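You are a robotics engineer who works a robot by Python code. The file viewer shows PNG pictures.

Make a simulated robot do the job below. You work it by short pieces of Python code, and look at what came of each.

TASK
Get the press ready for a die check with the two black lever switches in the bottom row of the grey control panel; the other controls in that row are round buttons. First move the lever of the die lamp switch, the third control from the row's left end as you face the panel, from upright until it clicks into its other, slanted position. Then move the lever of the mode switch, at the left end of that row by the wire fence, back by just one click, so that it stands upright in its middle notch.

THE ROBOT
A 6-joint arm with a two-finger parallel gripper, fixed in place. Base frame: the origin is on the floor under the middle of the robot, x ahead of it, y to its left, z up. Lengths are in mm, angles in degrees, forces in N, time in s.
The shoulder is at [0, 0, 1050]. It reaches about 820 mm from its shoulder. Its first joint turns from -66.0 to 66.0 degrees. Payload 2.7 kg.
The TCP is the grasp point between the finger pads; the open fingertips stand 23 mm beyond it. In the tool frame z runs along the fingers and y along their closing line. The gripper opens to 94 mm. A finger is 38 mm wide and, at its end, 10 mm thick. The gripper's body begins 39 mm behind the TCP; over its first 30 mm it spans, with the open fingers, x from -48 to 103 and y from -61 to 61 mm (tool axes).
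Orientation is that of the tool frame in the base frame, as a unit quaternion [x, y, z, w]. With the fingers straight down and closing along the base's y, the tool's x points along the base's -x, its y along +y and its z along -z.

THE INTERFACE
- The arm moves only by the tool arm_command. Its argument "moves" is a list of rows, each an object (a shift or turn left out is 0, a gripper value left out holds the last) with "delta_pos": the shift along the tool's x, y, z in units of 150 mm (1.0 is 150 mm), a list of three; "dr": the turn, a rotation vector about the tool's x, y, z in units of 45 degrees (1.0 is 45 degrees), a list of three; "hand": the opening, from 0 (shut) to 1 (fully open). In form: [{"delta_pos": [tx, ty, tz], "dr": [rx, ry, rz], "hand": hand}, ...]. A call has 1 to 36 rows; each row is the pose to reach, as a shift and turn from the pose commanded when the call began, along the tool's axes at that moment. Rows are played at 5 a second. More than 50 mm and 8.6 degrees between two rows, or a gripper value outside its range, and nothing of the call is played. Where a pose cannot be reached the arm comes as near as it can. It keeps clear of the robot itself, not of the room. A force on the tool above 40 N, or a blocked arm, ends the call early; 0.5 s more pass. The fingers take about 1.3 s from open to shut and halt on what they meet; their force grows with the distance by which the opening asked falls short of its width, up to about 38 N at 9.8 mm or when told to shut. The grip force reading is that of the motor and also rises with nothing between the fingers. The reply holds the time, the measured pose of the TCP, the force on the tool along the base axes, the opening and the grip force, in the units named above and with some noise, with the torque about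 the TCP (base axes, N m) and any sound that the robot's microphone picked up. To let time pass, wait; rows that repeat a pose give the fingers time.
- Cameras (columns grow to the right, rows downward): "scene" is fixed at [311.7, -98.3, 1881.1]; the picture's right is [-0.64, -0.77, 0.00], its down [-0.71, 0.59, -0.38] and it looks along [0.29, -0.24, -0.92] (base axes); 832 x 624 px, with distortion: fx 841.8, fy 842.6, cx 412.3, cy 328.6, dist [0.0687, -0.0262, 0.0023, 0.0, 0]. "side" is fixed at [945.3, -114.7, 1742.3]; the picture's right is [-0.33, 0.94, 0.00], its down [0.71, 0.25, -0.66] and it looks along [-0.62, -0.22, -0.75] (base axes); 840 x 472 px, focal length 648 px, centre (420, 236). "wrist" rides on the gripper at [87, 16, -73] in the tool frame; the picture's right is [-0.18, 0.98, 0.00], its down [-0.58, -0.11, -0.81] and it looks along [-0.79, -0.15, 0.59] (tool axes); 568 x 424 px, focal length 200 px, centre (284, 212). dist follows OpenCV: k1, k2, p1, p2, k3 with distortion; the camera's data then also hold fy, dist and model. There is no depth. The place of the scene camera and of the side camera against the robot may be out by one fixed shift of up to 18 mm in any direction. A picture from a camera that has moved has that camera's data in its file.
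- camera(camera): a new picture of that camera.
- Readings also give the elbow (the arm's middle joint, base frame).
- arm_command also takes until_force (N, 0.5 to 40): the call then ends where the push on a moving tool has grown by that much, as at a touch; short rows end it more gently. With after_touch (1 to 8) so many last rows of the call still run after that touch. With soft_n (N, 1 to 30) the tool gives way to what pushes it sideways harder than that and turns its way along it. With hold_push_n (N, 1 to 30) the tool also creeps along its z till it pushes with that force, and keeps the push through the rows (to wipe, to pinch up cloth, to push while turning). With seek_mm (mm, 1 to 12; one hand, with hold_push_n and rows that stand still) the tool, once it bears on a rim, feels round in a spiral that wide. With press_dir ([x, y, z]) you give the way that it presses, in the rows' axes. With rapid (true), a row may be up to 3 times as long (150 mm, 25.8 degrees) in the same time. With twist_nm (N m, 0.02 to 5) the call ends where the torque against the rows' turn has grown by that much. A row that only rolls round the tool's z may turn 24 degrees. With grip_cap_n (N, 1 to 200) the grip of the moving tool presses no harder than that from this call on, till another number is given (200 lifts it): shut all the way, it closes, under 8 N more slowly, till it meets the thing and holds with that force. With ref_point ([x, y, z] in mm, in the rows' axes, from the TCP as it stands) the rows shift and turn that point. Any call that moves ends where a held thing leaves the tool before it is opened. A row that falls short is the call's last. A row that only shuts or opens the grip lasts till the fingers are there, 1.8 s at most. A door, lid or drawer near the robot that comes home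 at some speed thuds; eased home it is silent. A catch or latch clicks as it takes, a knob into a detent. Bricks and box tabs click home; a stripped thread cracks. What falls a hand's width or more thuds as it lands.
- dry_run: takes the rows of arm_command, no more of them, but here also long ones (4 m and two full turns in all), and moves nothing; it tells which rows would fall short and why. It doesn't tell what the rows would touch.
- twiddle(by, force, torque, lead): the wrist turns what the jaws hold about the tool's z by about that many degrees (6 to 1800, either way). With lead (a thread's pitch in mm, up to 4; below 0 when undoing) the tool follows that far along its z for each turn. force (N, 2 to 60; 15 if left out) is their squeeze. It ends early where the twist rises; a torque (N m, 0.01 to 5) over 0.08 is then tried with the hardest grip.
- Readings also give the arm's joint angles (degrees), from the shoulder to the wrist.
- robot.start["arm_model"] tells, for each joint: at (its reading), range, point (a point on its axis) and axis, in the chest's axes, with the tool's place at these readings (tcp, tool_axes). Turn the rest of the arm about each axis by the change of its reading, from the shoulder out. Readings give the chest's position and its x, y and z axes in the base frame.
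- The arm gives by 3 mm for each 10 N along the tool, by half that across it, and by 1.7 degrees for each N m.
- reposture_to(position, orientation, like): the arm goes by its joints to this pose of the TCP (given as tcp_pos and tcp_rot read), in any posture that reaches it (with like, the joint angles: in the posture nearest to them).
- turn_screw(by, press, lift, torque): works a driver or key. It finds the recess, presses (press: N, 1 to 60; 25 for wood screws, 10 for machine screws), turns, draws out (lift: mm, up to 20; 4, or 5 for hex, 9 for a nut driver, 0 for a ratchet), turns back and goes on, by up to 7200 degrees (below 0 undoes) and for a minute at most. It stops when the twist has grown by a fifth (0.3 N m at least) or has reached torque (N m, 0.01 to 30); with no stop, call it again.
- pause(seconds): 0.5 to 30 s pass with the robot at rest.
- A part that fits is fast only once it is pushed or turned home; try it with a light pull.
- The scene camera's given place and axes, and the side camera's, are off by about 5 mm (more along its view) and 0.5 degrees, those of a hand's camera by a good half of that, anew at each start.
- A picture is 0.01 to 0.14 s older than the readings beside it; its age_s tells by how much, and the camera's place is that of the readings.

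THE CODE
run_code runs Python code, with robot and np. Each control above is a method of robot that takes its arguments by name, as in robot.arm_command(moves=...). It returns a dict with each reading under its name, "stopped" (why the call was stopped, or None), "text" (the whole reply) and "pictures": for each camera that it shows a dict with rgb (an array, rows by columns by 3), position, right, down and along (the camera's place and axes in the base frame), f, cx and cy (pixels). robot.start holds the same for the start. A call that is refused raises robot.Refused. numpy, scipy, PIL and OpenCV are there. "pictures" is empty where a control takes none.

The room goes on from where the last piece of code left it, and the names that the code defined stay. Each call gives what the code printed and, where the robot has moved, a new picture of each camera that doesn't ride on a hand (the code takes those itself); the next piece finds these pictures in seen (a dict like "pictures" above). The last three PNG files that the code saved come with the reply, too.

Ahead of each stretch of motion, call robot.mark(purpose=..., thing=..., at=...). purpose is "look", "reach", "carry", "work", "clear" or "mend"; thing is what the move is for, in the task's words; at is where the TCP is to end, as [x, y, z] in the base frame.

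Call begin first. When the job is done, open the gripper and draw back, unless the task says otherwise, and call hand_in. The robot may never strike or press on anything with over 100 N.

Request:
begin()

```text
The code runs in /workdir/runs/start0.
time_s: 0.0
tcp_pos: [295.9, -305.1, 1229.5]
tcp_rot: [0.0, 1.0, 0.0, 0.0]
wrist_force: [-0.5, -0.5, -0.9]
moment: [-0.02, 0.05, -0.01]
grip_width: 94.1
finger_force: 0.1
joint angles: [39.4, 13.7, 0.0, 72.8, 0.0, 93.5, -39.4]
elbow: [78.9, -62.6, 1354.0]
chest position: [-0.6, -0.4, 1050.7]
chest axes: [[1.0, 0.0, 0.0], [0.0, 1.0, 0.0], [0.0, 0.0, 1.0]]
at 0 s; pictures: scene, side
```

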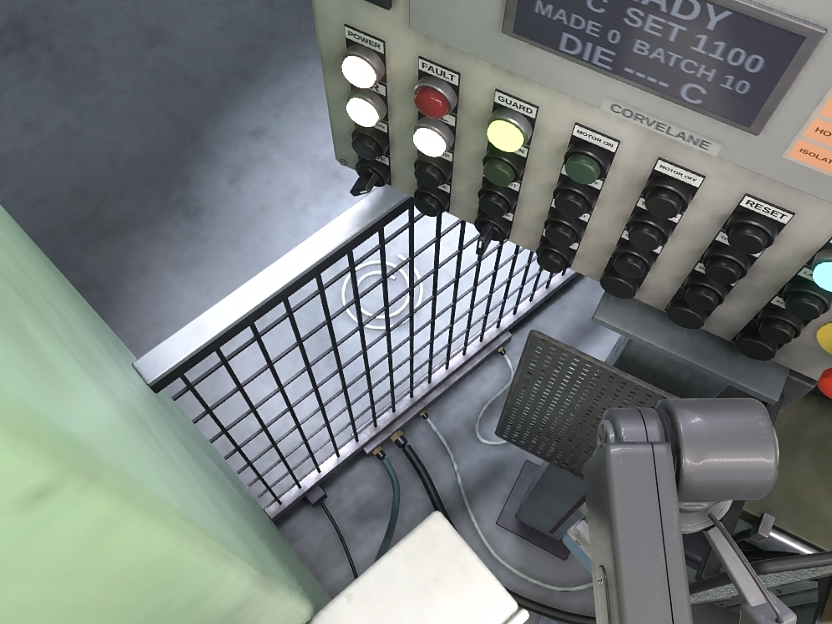

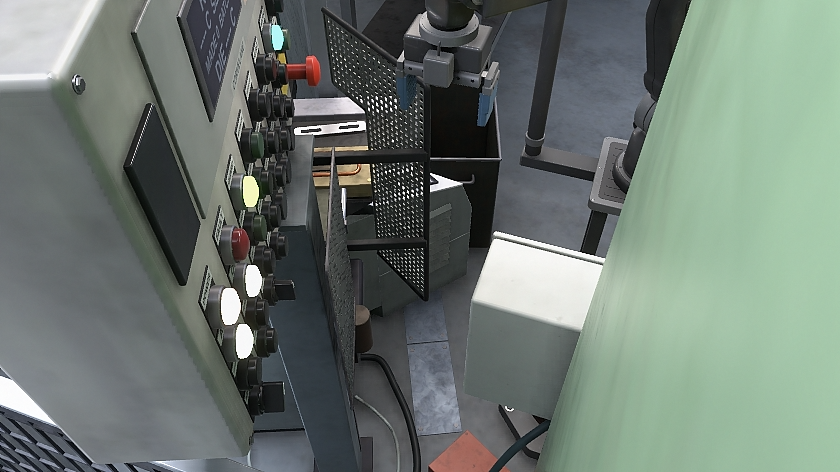

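```python
from PIL import Image
import cv2
S=robot.start
print(S.keys())
print(S['arm_model'])
for k,p in S['pictures'].items():
    print(k,{a:b for a,b in p.items() if a!='rgb'})
def crop(rgb,box,s,name):
    im=Image.fromarray(np.asarray(rgb,dtype=np.uint8)).crop(box)
    im=im.resize((im.width*s,im.height*s),Image.BICUBIC); im.save(name)
crop(S['pictures']['scene']['rgb'],(330,120,550,280),5,'a.png')
crop(S['pictures']['side']['rgb'],(200,240,340,440),5,'b.png')
w=robot.camera(camera='wrist')
print(w['text'])
p=w['pictures']['wrist']; print({a:b for a,b in p.items() if a!='rgb'})
crop(p['rgb'],(0,0,568,424),2,'c.png')
```

```text
dict_keys(['stopped', 'text', 'time_s', 'tcp_pos', 'tcp_rot', 'wrist_force', 'moment', 'grip_width', 'finger_force', 'joint angles', 'elbow', 'chest position', 'chest axes', 'pictures', 'arm_model'])
{'at': [39.35, 13.7, 0.0, 72.79, -0.01, 93.49, -39.36], 'range': [[-64.0, 64.0], [-84.0, 118.0], [0.0, 0.0], [2.0, 147.0], [-164.0, 164.0], [-115.0, 115.0], [-172.0, 172.0]], 'point': [[0.0, 0.0, -117.0], [0.0, 0.0, 0.0], [17.6, -14.4, 93.3], [79.8, -65.4, 304.2], [157.5, -129.2, 338.6], [294.6, -304.5, 352.0], [294.6, -304.5, 287.0]], 'axis': [[0.0, 0.0, -1.0], [0.6341, 0.7733, 0.0], [0.0, 0.0, 0.0], [0.6341, 0.7733, 0.0], [0.7718, -0.6329, 0.0612], [0.6341, 0.7733, -0.0002], [0.0001, -0.0004, -1.0]], 'slides': [False, False, False, False, False, False, False], 'tcp': [294.7, -304.5, 180.0], 'tool_axes': [[-1.0, -0.0001, -0.0001], [-0.0001, 1.0, -0.0004], [0.0001, -0.0004, -1.0]]}
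scene {'position': array([ 311.7,  -98.3, 1881.1]), 'right': array([-0.641 , -0.7675,  0.    ]), 'down': array([-0.7094,  0.5925, -0.3815]), 'along': array([ 0.2928, -0.2446, -0.9243]), 'f': 841.8, 'cx': 412.3, 'cy': 328.6, 'fy': 842.6, 'dist': array([ 0.0687, -0.0262,  0.0023,  0.    ,  0.    ]), 'model': 'radial', 'age_s': 0.025}
wrist {'position': array([ 207.3, -288.4, 1304. ]), 'right': array([1.837e-01, 9.830e-01, 2.000e-04]), 'down': array([ 0.5817, -0.1089,  0.806 ]), 'along': array([ 0.7924, -0.1478, -0.5918]), 'f': 200.3, 'cx': 284.0, 'cy': 212.0, 'age_s': 0.041}
side {'position': array([ 945.3, -114.7, 1742.3]), 'right': array([-0.3282,  0.9446,  0.    ]), 'down': array([ 0.7109,  0.247 , -0.6585]), 'along': array([-0.622 , -0.2161, -0.7526]), 'f': 648.4, 'cx': 420.0, 'cy': 236.0, 'age_s': 0.035}
taken
{'position': array([ 207.3, -288.4, 1304. ]), 'right': array([1.837e-01, 9.830e-01, 2.000e-04]), 'down': array([ 0.5817, -0.1089,  0.806 ]), 'along': array([ 0.7924, -0.1478, -0.5918]), 'f': 200.3, 'cx': 284.0, 'cy': 212.0, 'age_s': 0.041}
at 0 s; pictures: a.png, b.png, c.png
```

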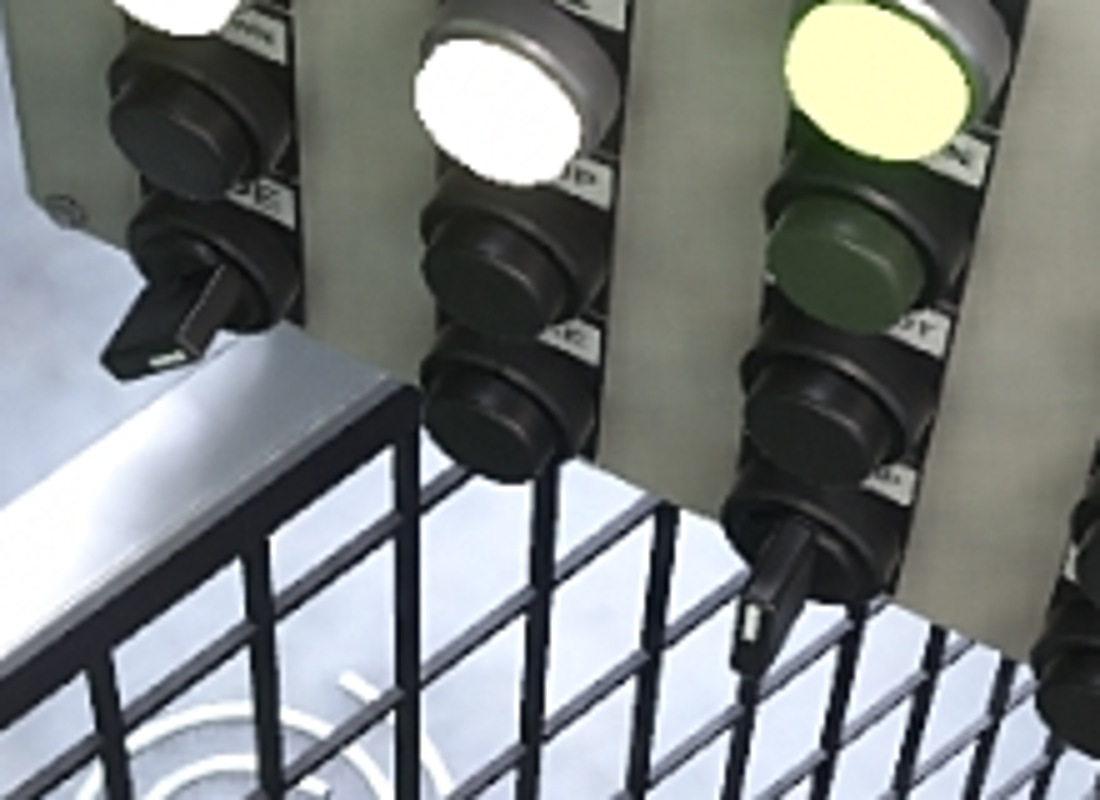

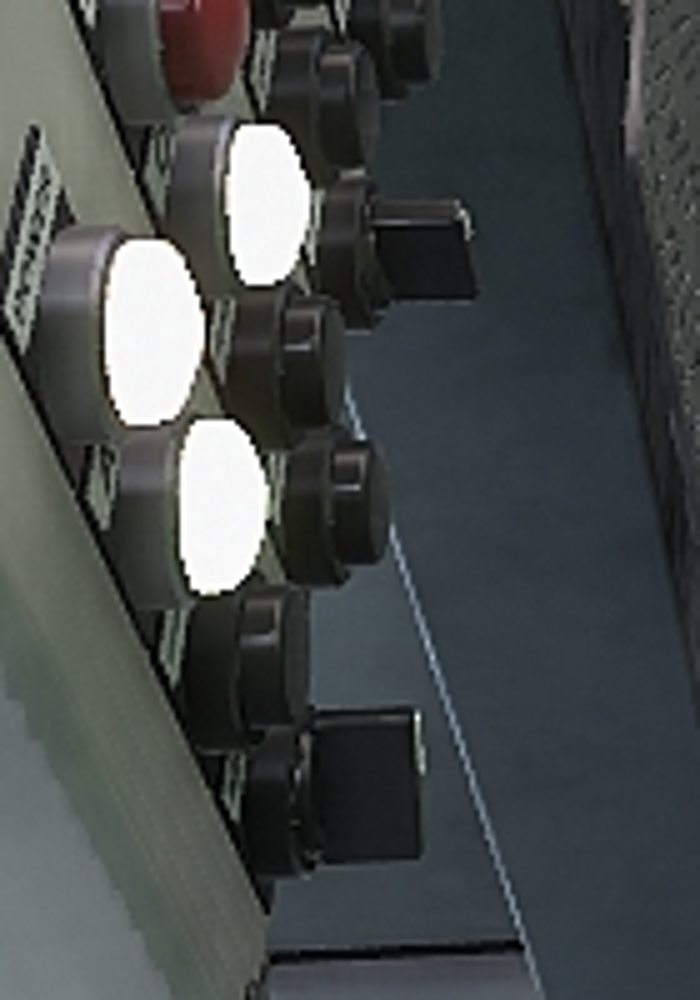

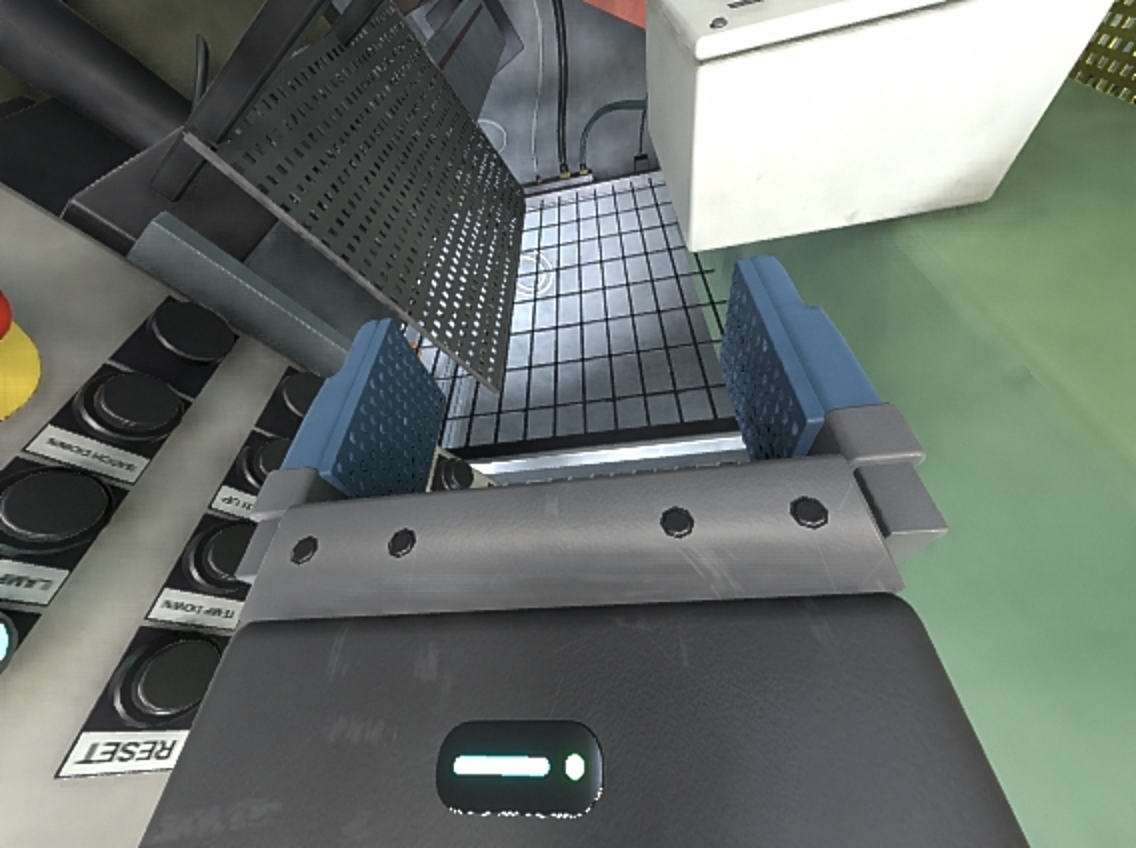

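```python
from scipy.spatial.transform import Rotation as R, Slerp
from scipy import ndimage as ndi
np.set_printoptions(precision=2,suppress=True)
def ray(p,u,v):
    if 'dist' in p:
        K=np.array([[p['f'],0,p['cx']],[0,p['fy'],p['cy']],[0,0,1]])
        x,y=cv2.undistortPoints(np.array([[[u,v]]],float),K,np.array(p['dist']))[0,0]
    else: x,y=(u-p['cx'])/p['f'],(v-p['cy'])/p['f']
    d=x*p['right']+y*p['down']+p['along']
    return np.array(p['position']),d/np.linalg.norm(d)
def proj(p,X):
    X=np.atleast_2d(X)-p['position']
    c=np.stack([X@p['right'],X@p['down'],X@p['along']],1)
    K=np.array([[p['f'],0,p['cx']],[0,p.get('fy',p['f']),p['cy']],[0,0,1]])
    return cv2.projectPoints(c,np.zeros(3),np.zeros(3),K,np.array(p.get('dist',np.zeros(5)),float))[0][:,0]
def tri(rays):
    A=np.zeros((3,3));b=np.zeros(3)
    for o,d in rays:
        M=np.eye(3)-np.outer(d,d);A+=M;b+=M@o
    X=np.linalg.solve(A,b)
    return X,[np.linalg.norm(np.cross(X-o,d)) for o,d in rays]
sc=S['pictures']['scene'];sd=S['pictures']['side']
def blob(p,u,v,th=235):
    m=p['rgb'][:,:,1]>th
    m=ndi.binary_opening(m,iterations=2)
    l,n=ndi.label(m);k=l[v,u]
    ys,xs=np.nonzero(l==k);return xs.mean(),ys.mean(),len(xs)
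pts={}
for n,a,b in [('r1c1',(357,70),(231,306)),('r2c1',(363,112),(244,341)),('r2c2',(429,142),(253,280)),('r1c3',(505,136),(251,191))]:
    A=blob(sc,*a);B=blob(sd,*b)
    pts[n],e=tri([ray(sc,*A[:2]),ray(sd,*B[:2])]);print(n,A,B,pts[n],e)
for n,a,b in [('modemark',(330+168/5,120+359/5),(200+420/5,240+742/5)),('lampmark',(330+752/5,120+622/5),(200+466/5,240+222/5)),('r1c4',(582,169),(258,144))]:
    pts[n],e=tri([ray(sc,a[0]-.5,a[1]-.5),ray(sd,b[0]-.5,b[1]-.5)]);print(n,pts[n],e)
crop(sc['rgb'],(0,0,832,624),2,'a.png');crop(sd['rgb'],(0,0,840,472),2,'b.png')
```

```text
r1c1 (np.float64(358.1727272727273), np.float64(71.7935064935065), 770) (np.float64(229.8622448979592), np.float64(305.9353741496599), 588) [ 704.76 -365.84 1301.58] [np.float64(1.343175322429444), np.float64(1.3431753224293528)]
r2c1 (np.float64(361.7959183673469), np.float64(112.0989010989011), 637) (np.float64(243.6060606060606), np.float64(340.62626262626264), 495) [ 704.37 -365.6  1247.63] [np.float64(1.2372129605722648), np.float64(1.2372129605723599)]
r2c2 (np.float64(428.87291981845686), np.float64(142.0272314674735), 661) (np.float64(252.78313253012047), np.float64(280.3036144578313), 415) [ 641.27 -391.62 1246.71] [np.float64(1.5506024853481593), np.float64(1.550602485347949)]
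r1c3 (np.float64(504.69417475728153), np.float64(135.80339805825244), 824) (np.float64(249.96068796068795), np.float64(191.05405405405406), 407) [ 578.18 -418.2  1299.61] [np.float64(1.945564669952698), np.float64(1.945564669952661)]
modemark [ 691.35 -350.06 1146.4 ] [np.float64(0.6634319776960932), np.float64(0.6634319776960687)]
lampmark [ 570.34 -400.12 1147.69] [np.float64(0.8721483570695452), np.float64(0.872148357069521)]
r1c4 [ 514.77 -443.98 1300.78] [np.float64(1.7026630564963425), np.float64(1.7026630564963656)]
at 0 s; pictures: a.png, b.png
```

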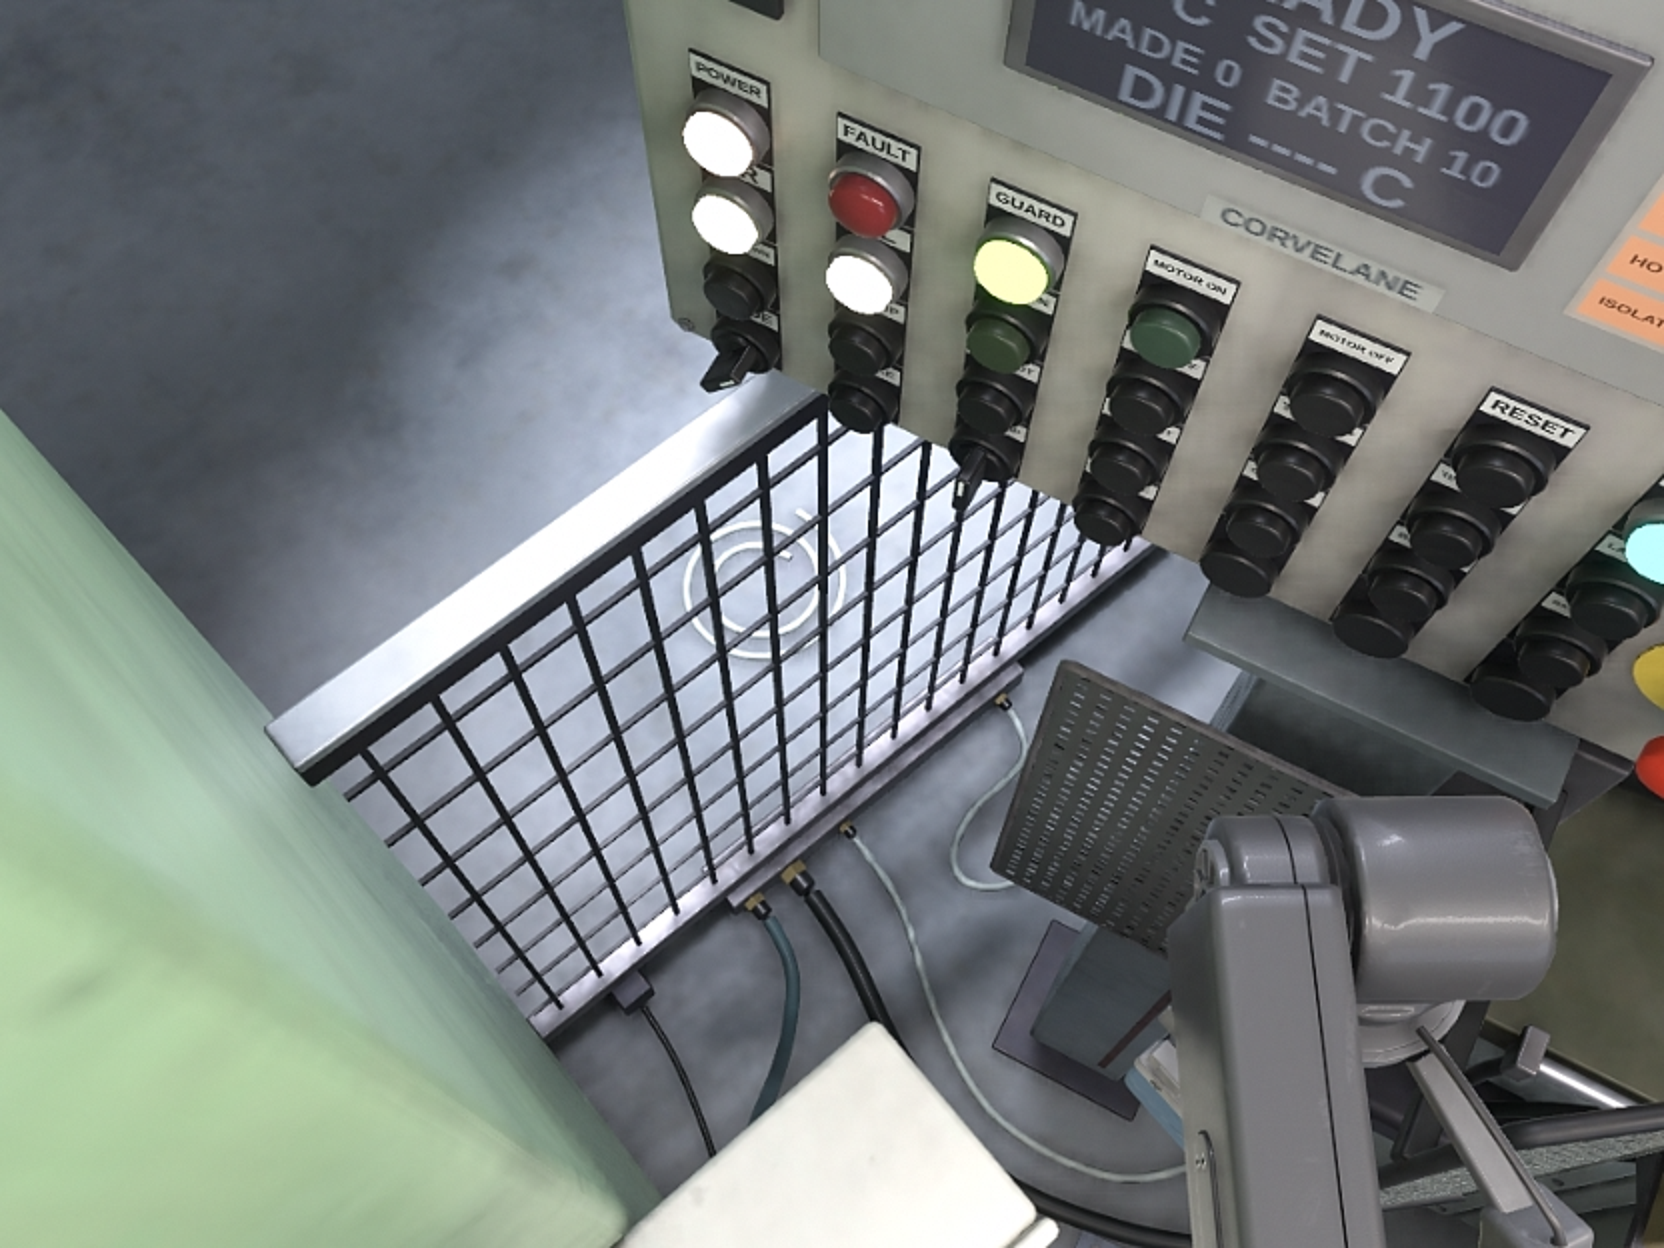

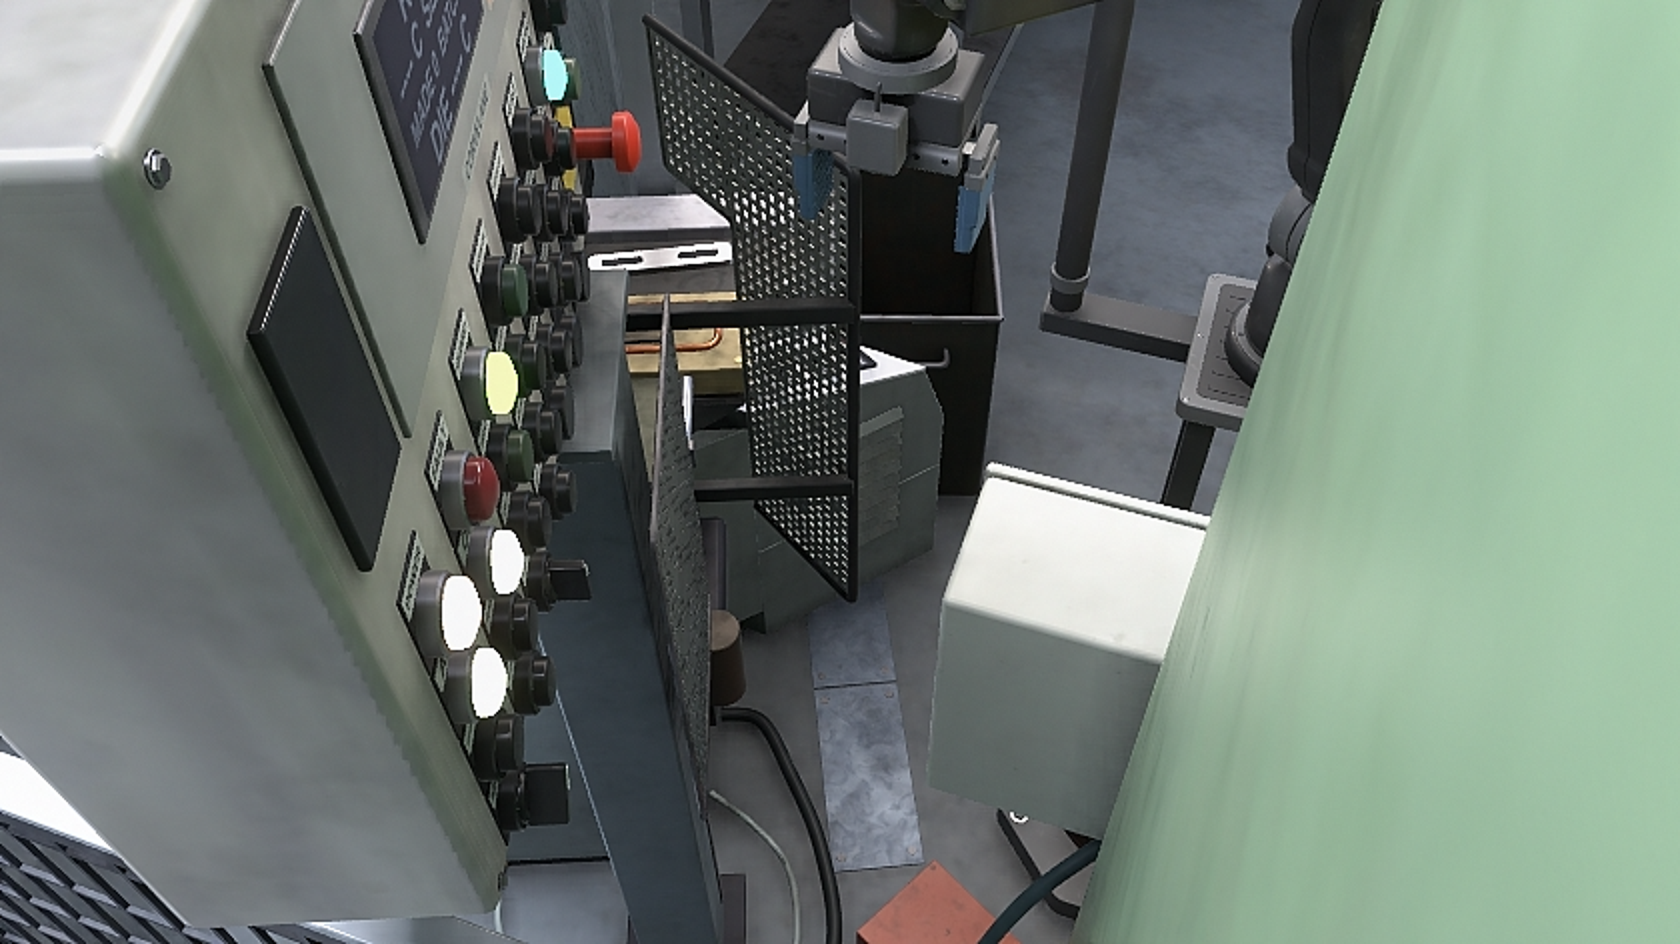

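```python
wr0=w['pictures']['wrist']
def T(name,**k):
    cams={'sc':sc,'sd':sd,'wr':wr0}
    X,e=tri([ray(cams[c],u/2-.25,v/2-.25) for c,(u,v) in k.items()]);print(name,X,np.array(e));return X
T('box corner far',sc=(875,1022),sd=(945,597),wr=(697,55))
T('box corner near',sc=(1055,1232),sd=(990,465))
T('box bottom',sd=(930,785),wr=(691,250))
T('guard top far',sc=(1062,660),sd=(652,540),wr=(499,392))
T('guard top near',sd=(667,295),wr=(186,134))
T('guard bottom far',sc=(992,868),wr=(525,190))
T('shelf corner',sc=(1186,636),sd=(612,452))
T('shelf corner2',sc=(1556,806),sd=(627,270),wr=(160,212))
T('r4c7',sc=(1510,697),wr=(192,330))
T('r3c7',sc=(1552,665),wr=(135,405))
T('r1c6',sc=(1498,480),wr=(180,677),sd=(533,207))
def onz(p,u,v,z):
    o,d=ray(p,u/2,v/2);return o+d*(z-o[2])/d[2]
for z in (900,950,1000,1050,1100):
    print(z,'fence',onz(sc,300,768,z),onz(sc,820,392,z),'wr',onz(wr0,480,462,z),onz(wr0,740,432,z))
print('green floor',onz(sc,545,1040,0),onz(sc,660,1195,0))
for z in (1000,1050,1100):print('box/green',onz(sd,1160,660,z),onz(sd,1208,520,z))
for z in (1000,1140,1300,1500):print('sil',z,onz(sc,0,410,z),onz(sc,270,725,z),onz(sc,660,1195,z),onz(sd,1380,0,z),onz(sd,1075,944,z))
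AM=S['arm_model'];q0=np.array(AM['at']);chest=np.array([0,0,1050.])
def fk(q,all=False):
    Rm=np.eye(3);t=np.zeros(3);P=[]
    for i in range(7):
        a=np.array(AM['axis'][i]);p=np.array(AM['point'][i])
        P.append(Rm@p+t+chest)
        if np.linalg.norm(a)<.5: continue
        Ri=R.from_rotvec(a/np.linalg.norm(a)*np.radians(q[i]-q0[i])).as_matrix()
        t=t+Rm@(p-Ri@p);Rm=Rm@Ri
    pos=Rm@np.array(AM['tcp'])+t+chest;rot=Rm@np.array(AM['tool_axes']).T
    return (pos,rot,P) if all else (pos,rot)
from scipy.optimize import least_squares
idx=[0,1,3,4,5,6];rng=np.array(AM['range'])
def ik(pos,rot,qi):
    def f(x):
        q=np.zeros(7);q[idx]=x;p,r=fk(q)
        return np.r_[p-pos,200*R.from_matrix(r@rot.T).as_rotvec()]
    s=least_squares(f,np.clip(np.array(qi,float)[idx],rng[idx,0]+.01,rng[idx,1]-.01),bounds=(rng[idx,0],rng[idx,1]))
    q=np.zeros(7);q[idx]=s.x;return q,np.linalg.norm(s.fun)
zin=np.array([.381,-.924,0]);zin/=np.linalg.norm(zin)
def frame(xup,roll=0,z=None):
    z=zin if z is None else z
    x=np.array([0,0,1.*xup]);x=x-z*(x@z);x/=np.linalg.norm(x)
    return np.stack([x,np.cross(z,x),z],1)@R.from_euler('z',roll,degrees=True).as_matrix()
L=np.array([570.3,-400.1,1139]);M=np.array([697,-347.7,1139])
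for xup in (1,-1):
  for nm,P in (('L',L),('Lpre',L-60*zin),('M',M),('Mpre',M-50*zin)):
    for qi in ([25,40,0,70,90,50,0],[25,40,0,70,-90,50,0],[25,40,0,70,-90,50,150],[25,40,0,70,-90,50,-150]):
        q,e=ik(P,frame(xup),qi)
        if e<1: print(xup,nm,q,fk(q,True)[2][3],fk(q,True)[2][5])
```

```text
box corner far [ 362.83 -223.77  917.31] [64.92  8.87 64.55]
box corner near [ 284.01 -223.04  996.52] [0.14 0.14]
box bottom [ 487.07 -198.81  862.44] [4.3 4.3]
guard top far [ 483.55 -408.97 1057.84] [7.78 4.7  6.6 ]
guard top near [ 248.12 -502.01 1057.1 ] [1.69 1.69]
guard bottom far [ 497.03 -420.21  594.93] [4.73 4.73]
shelf corner [ 450.79 -448.18 1104.94] [1.44 1.44]
shelf corner2 [ 271.78 -523.41 1092.74] [6.23 3.63 6.15]
r4c7 [ 326.37 -544.37 1111.86] [0.97 0.97]
r3c7 [ 323.43 -533.77 1174.94] [1.1 1.1]
r1c6 [ 395.83 -508.22 1274.7 ] [ 9.77 13.73 20.85]
900 fence [771.69 -65.78 900.  ] [ 772.7  -479.36  900.  ] wr [ 840.06 -581.62  900.  ] [826.96 -97.44 900.  ]
950 fence [748.25 -67.44 950.  ] [ 749.21 -459.94  950.  ] wr [ 761.75 -545.33  950.  ] [ 750.27 -121.07  950.  ]
1000 fence [ 724.81  -69.09 1000.  ] [ 725.72 -440.52 1000.  ] wr [ 683.44 -509.04 1000.  ] [ 673.58 -144.71 1000.  ]
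1050 fence [ 701.37  -70.75 1050.  ] [ 702.22 -421.1  1050.  ] wr [ 605.13 -472.75 1050.  ] [ 596.89 -168.34 1050.  ]
1100 fence [ 677.92  -72.41 1100.  ] [ 678.73 -401.68 1100.  ] wr [ 526.81 -436.46 1100.  ] [ 520.2  -191.97 1100.  ]
green floor [755.89 -69.04   0.  ] [546.92 -67.5    0.  ]
box/green [ 420.19  -68.49 1000.  ] [ 287.22  -56.33 1000.  ]
box/green [ 455.56  -71.6  1050.  ] [ 331.55  -60.26 1050.  ]
box/green [ 490.93  -74.71 1100.  ] [ 375.87  -64.19 1100.  ]
sil 1000 [1026.57  -57.98 1000.  ] [ 756.51  -70.25 1000.  ] [ 421.88  -83.87 1000.  ] [-527.09   11.7  1000.  ] [ 629.07  -81.05 1000.  ]
sil 1140 [ 912.98  -64.39 1140.  ] [ 685.83  -74.71 1140.  ] [ 404.37  -86.17 1140.  ] [-249.4   -12.14 1140.  ] [ 688.71  -87.4  1140.  ]
sil 1300 [ 783.17  -71.71 1300.  ] [ 605.06  -79.8  1300.  ] [ 384.36  -88.79 1300.  ] [  67.97  -39.39 1300.  ] [ 756.87  -94.65 1300.  ]
sil 1500 [ 620.9   -80.86 1500.  ] [ 504.09  -86.17 1500.  ] [ 359.35  -92.06 1500.  ] [ 464.68  -73.44 1500.  ] [ 842.08 -103.72 1500.  ]
1 L [ 24.15  47.87   0.    57.88  74.01 -45.67 112.29] [ 233.8  -104.78 1243.76] [ 504.75 -241.08 1139.08]
1 L [  28.23   46.34    0.     75.72 -122.91   49.06  -45.36] [ 221.1  -118.69 1250.52] [ 504.8  -241.06 1139.09]
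1 L [ 24.15  47.87   0.    57.88  74.01 -45.67 112.29] [ 233.8  -104.78 1243.76] [ 504.75 -241.08 1139.08]
1 L [  28.23   46.34    0.     75.72 -122.91   49.06  -45.36] [ 221.1  -118.69 1250.52] [ 504.8  -241.06 1139.09]
1 Lpre [ 19.32  39.92   0.    72.44  71.26 -52.01 118.86] [ 214.18  -75.06 1277.32] [ 481.88 -185.61 1139.09]
1 Lpre [  24.     38.56    0.     89.59 -122.98   55.28  -41.27] [ 202.37  -90.08 1282.62] [ 481.92 -185.59 1139.08]
1 Lpre [ 19.32  39.92   0.    72.44  71.26 -52.01 118.86] [ 214.18  -75.06 1277.32] [ 481.88 -185.61 1139.09]
1 Lpre [  24.     38.56    0.     89.59 -122.98   55.28  -41.27] [ 202.37  -90.08 1282.62] [ 481.92 -185.59 1139.08]
1 Mpre [ 13.27  68.51   0.    18.19  92.37 -54.39  85.93] [ 299.85  -70.67 1141.  ] [ 612.39 -142.45 1139.07]
1 Mpre [  14.05   64.38    0.     43.08 -102.5    55.46  -68.65] [ 291.71  -73.   1162.95] [ 612.44 -142.44 1139.1 ]
1 Mpre [ 13.27  68.51   0.    18.19  92.37 -54.39  85.93] [ 299.85  -70.67 1141.  ] [ 612.39 -142.45 1139.07]
1 Mpre [  14.05   64.38    0.     43.08 -102.5    55.46  -68.65] [ 291.71  -73.   1162.95] [ 612.44 -142.44 1139.1 ]
-1 L [ 24.15  47.87   0.    57.91  73.98 -45.67 -67.66] [ 233.79 -104.8  1243.76] [ 504.67 -241.11 1138.9 ]
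-1 L [  28.24   46.34    0.     75.75 -122.94   49.07  134.68] [ 221.09 -118.73 1250.52] [ 504.72 -241.09 1138.91]
-1 L [  28.24   46.34    0.     75.75 -122.94   49.07  134.68] [ 221.09 -118.73 1250.52] [ 504.72 -241.09 1138.91]
-1 Lpre [ 19.32  39.92   0.    72.47  71.23 -52.01 -61.1 ] [ 214.19  -75.08 1277.3 ] [ 481.8  -185.64 1138.91]
-1 Lpre [  24.01   38.57    0.     89.62 -123.01   55.29  138.77] [ 202.38  -90.12 1282.61] [ 481.85 -185.62 1138.91]
-1 Lpre [  24.01   38.57    0.     89.62 -123.01   55.29  138.77] [ 202.38  -90.12 1282.61] [ 481.85 -185.62 1138.91]
-1 Mpre [ 13.27  68.47   0.    18.3   92.32 -54.39 -93.98] [ 299.78  -70.66 1141.23] [ 612.31 -142.49 1138.89]
-1 Mpre [  14.06   64.35    0.     43.15 -102.53   55.47  111.42] [ 291.66  -73.02 1163.08] [ 612.36 -142.47 1138.92]
-1 Mpre [  14.06   64.35    0.     43.15 -102.53   55.47  111.42] [ 291.66  -73.02 1163.08] [ 612.36 -142.47 1138.92]
at 0 s; pictures: none, as the robot has not moved
```

```python
T('box corner far',sc=(875,1022),sd=(945,597))
T('box corner near',sc=(1055,1232),sd=(990,465),wr=(697,45))
T('box corner far2',sc=(875,1022),sd=(945,597),wr=(691,250))
def hd(p,u,v):
    o,d=ray(p,u/2,v/2);return o[:2],d[:2]/np.linalg.norm(d[:2]),d[2]/np.linalg.norm(d[:2])
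for nm,p,u,v in [('sc',sc,0,900),('sc',sc,300,1060),('sc',sc,600,1220),('wr',wr0,900,245),('wr',wr0,1130,455),('sd',sd,1380,0),('sd',sd,1208,520),('sd',sd,1075,944)]:
    o,d,s=hd(p,u,v);print(nm,o,d,s,[ (o+d*(x-o[0])/d[0]) for x in (400,430,460)])
from PIL import ImageDraw
def overlay(p,Xs,box,s,name,gam=1):
    a=(255*(np.asarray(p['rgb'])/255.)**gam).astype(np.uint8)
    im=Image.fromarray(a).crop(box);im=im.resize((im.width*s,im.height*s),Image.BICUBIC);d=ImageDraw.Draw(im)
    if len(Xs):
      for u,v in proj(p,np.array(Xs,float)):
        x,y=(u+.5-box[0])*s,(v+.5-box[1])*s;d.ellipse((x-3,y-3,x+3,y+3),outline='red')
    im.save(name)
P0=np.array(S['tcp_pos']);R0=R.from_quat(S['tcp_rot']).as_matrix()
Xs=[P0+R0@np.array([x,y,z]) for x in(-19,0,19) for y in(-47,47) for z in(23,0)]
overlay(sd,Xs,(380,0,520,140),7,'a.png',.7)
Pj=fk(q0,True)[2]
overlay(sc,Xs+Pj[3:]+[Pj[4]+np.array(AM['axis'][4])*t for t in(50,100,150,217)],(540,380,832,624),4,'b.png',.8)
g=sc['rgb'].astype(float)[200:,:360];g=np.clip((g-140)*3,0,255).astype(np.uint8);Image.fromarray(g).resize((720,848)).save('c.png')
```

```text
box corner far [ 417.78 -220.5  1000.56] [0.09 0.09]
box corner near [ 279.87 -224.46  989.53] [3.93 1.68 3.  ]
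box corner far2 [ 412.54 -221.63  988.27] [6.69 2.86 5.08]
sc [311.7 -98.3] [0.92 0.38] -1.8003212304036045 [array([400.  , -61.52]), array([430.  , -49.02]), array([460.  , -36.52])]
sc [311.7 -98.3] [0.93 0.38] -2.9083332584591988 [array([400.  , -62.24]), array([430.  , -49.98]), array([460.  , -37.73])]
sc [311.7 -98.3] [0.94 0.34] -6.890963076877816 [array([400.  , -65.85]), array([430.  , -54.83]), array([460. , -43.8])]
wr [ 207.3 -288.4] [0.69 0.72] -0.9610381299888355 [array([400.  , -87.03]), array([430.  , -55.68]), array([460.  , -24.33])]
wr [ 207.3 -288.4] [0.67 0.74] -0.32235241116572527 [array([400.  , -73.23]), array([430.  , -39.73]), array([460.  ,  -6.23])]
sd [ 945.3 -114.7] [-1.    0.09] -0.5022973464928937 [array([400.  , -67.89]), array([430.  , -70.46]), array([460.  , -73.04])]
sd [ 945.3 -114.7] [-1.    0.09] -1.1235642220971689 [array([400.  , -66.33]), array([430.  , -68.99]), array([460.  , -71.66])]
sd [ 945.3 -114.7] [-0.99  0.11] -2.3341491077879253 [array([400.  , -56.68]), array([430.  , -59.87]), array([460.  , -63.07])]
at 0 s; pictures: a.png, b.png, c.png
```

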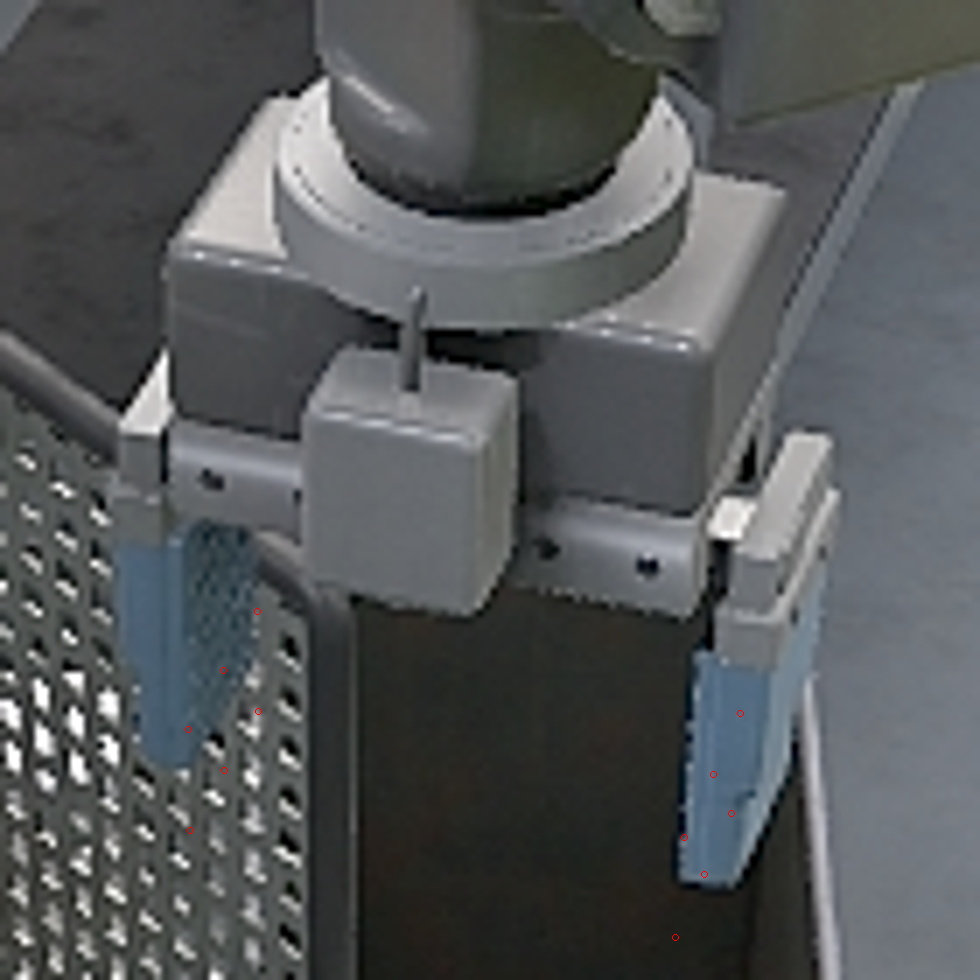

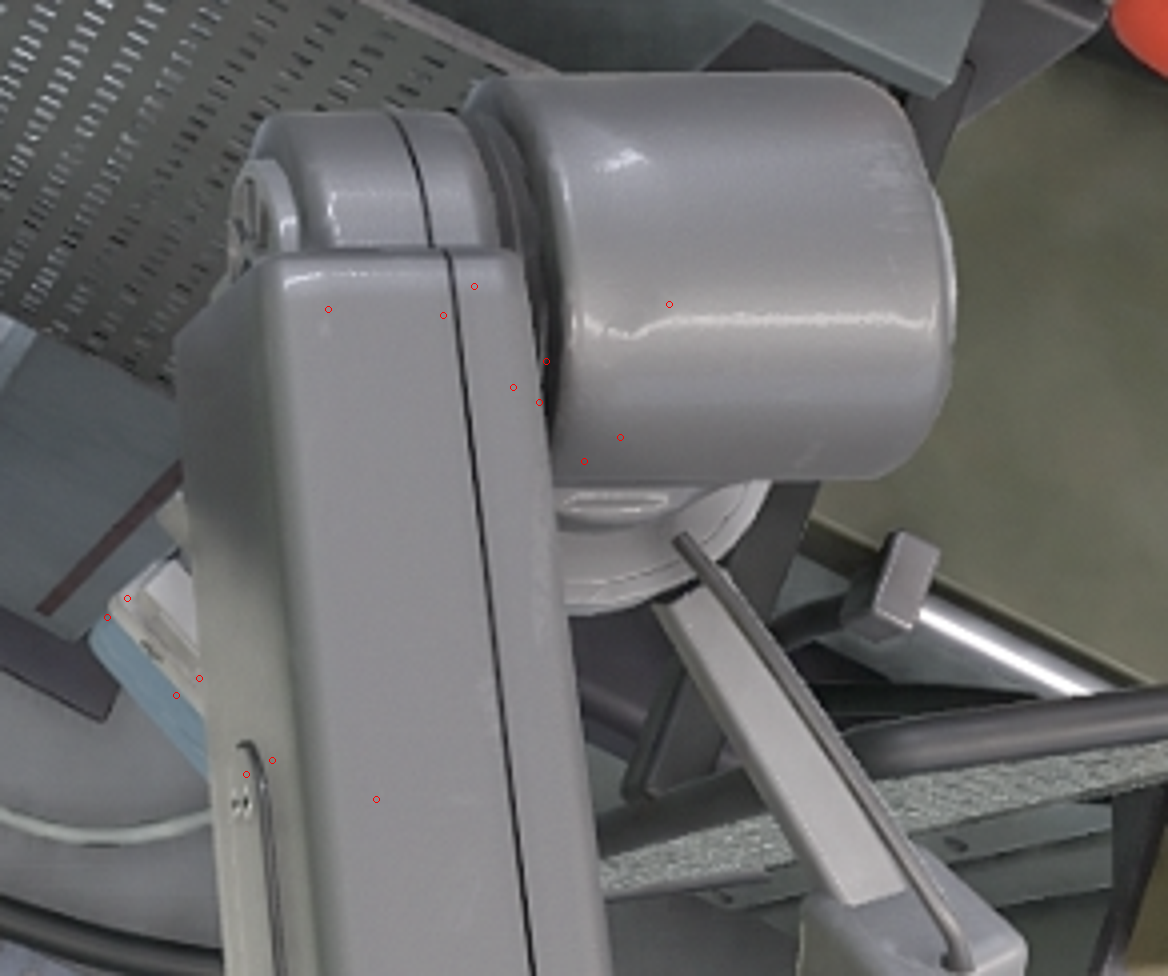

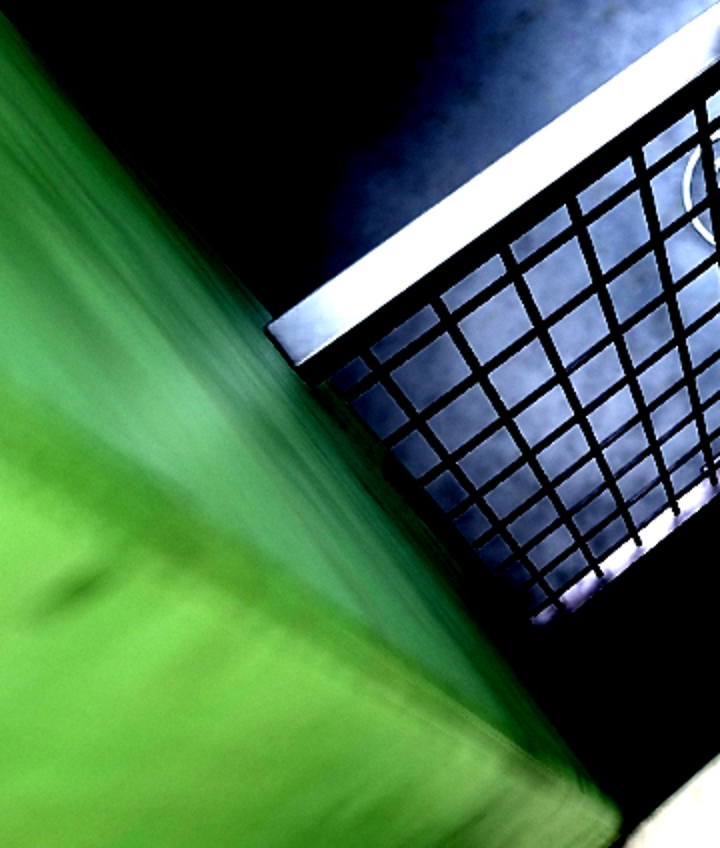

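```python
overlay(wr0,[],(0,130,180,400),5,'a.png',.7)
overlay(sc,[],(660,180,832,380),6,'b.png',.7)
overlay(sc,[],(330,10,630,280),5,'c.png',.7)
```

```text
at 0 s; pictures: a.png, b.png, c.png
```

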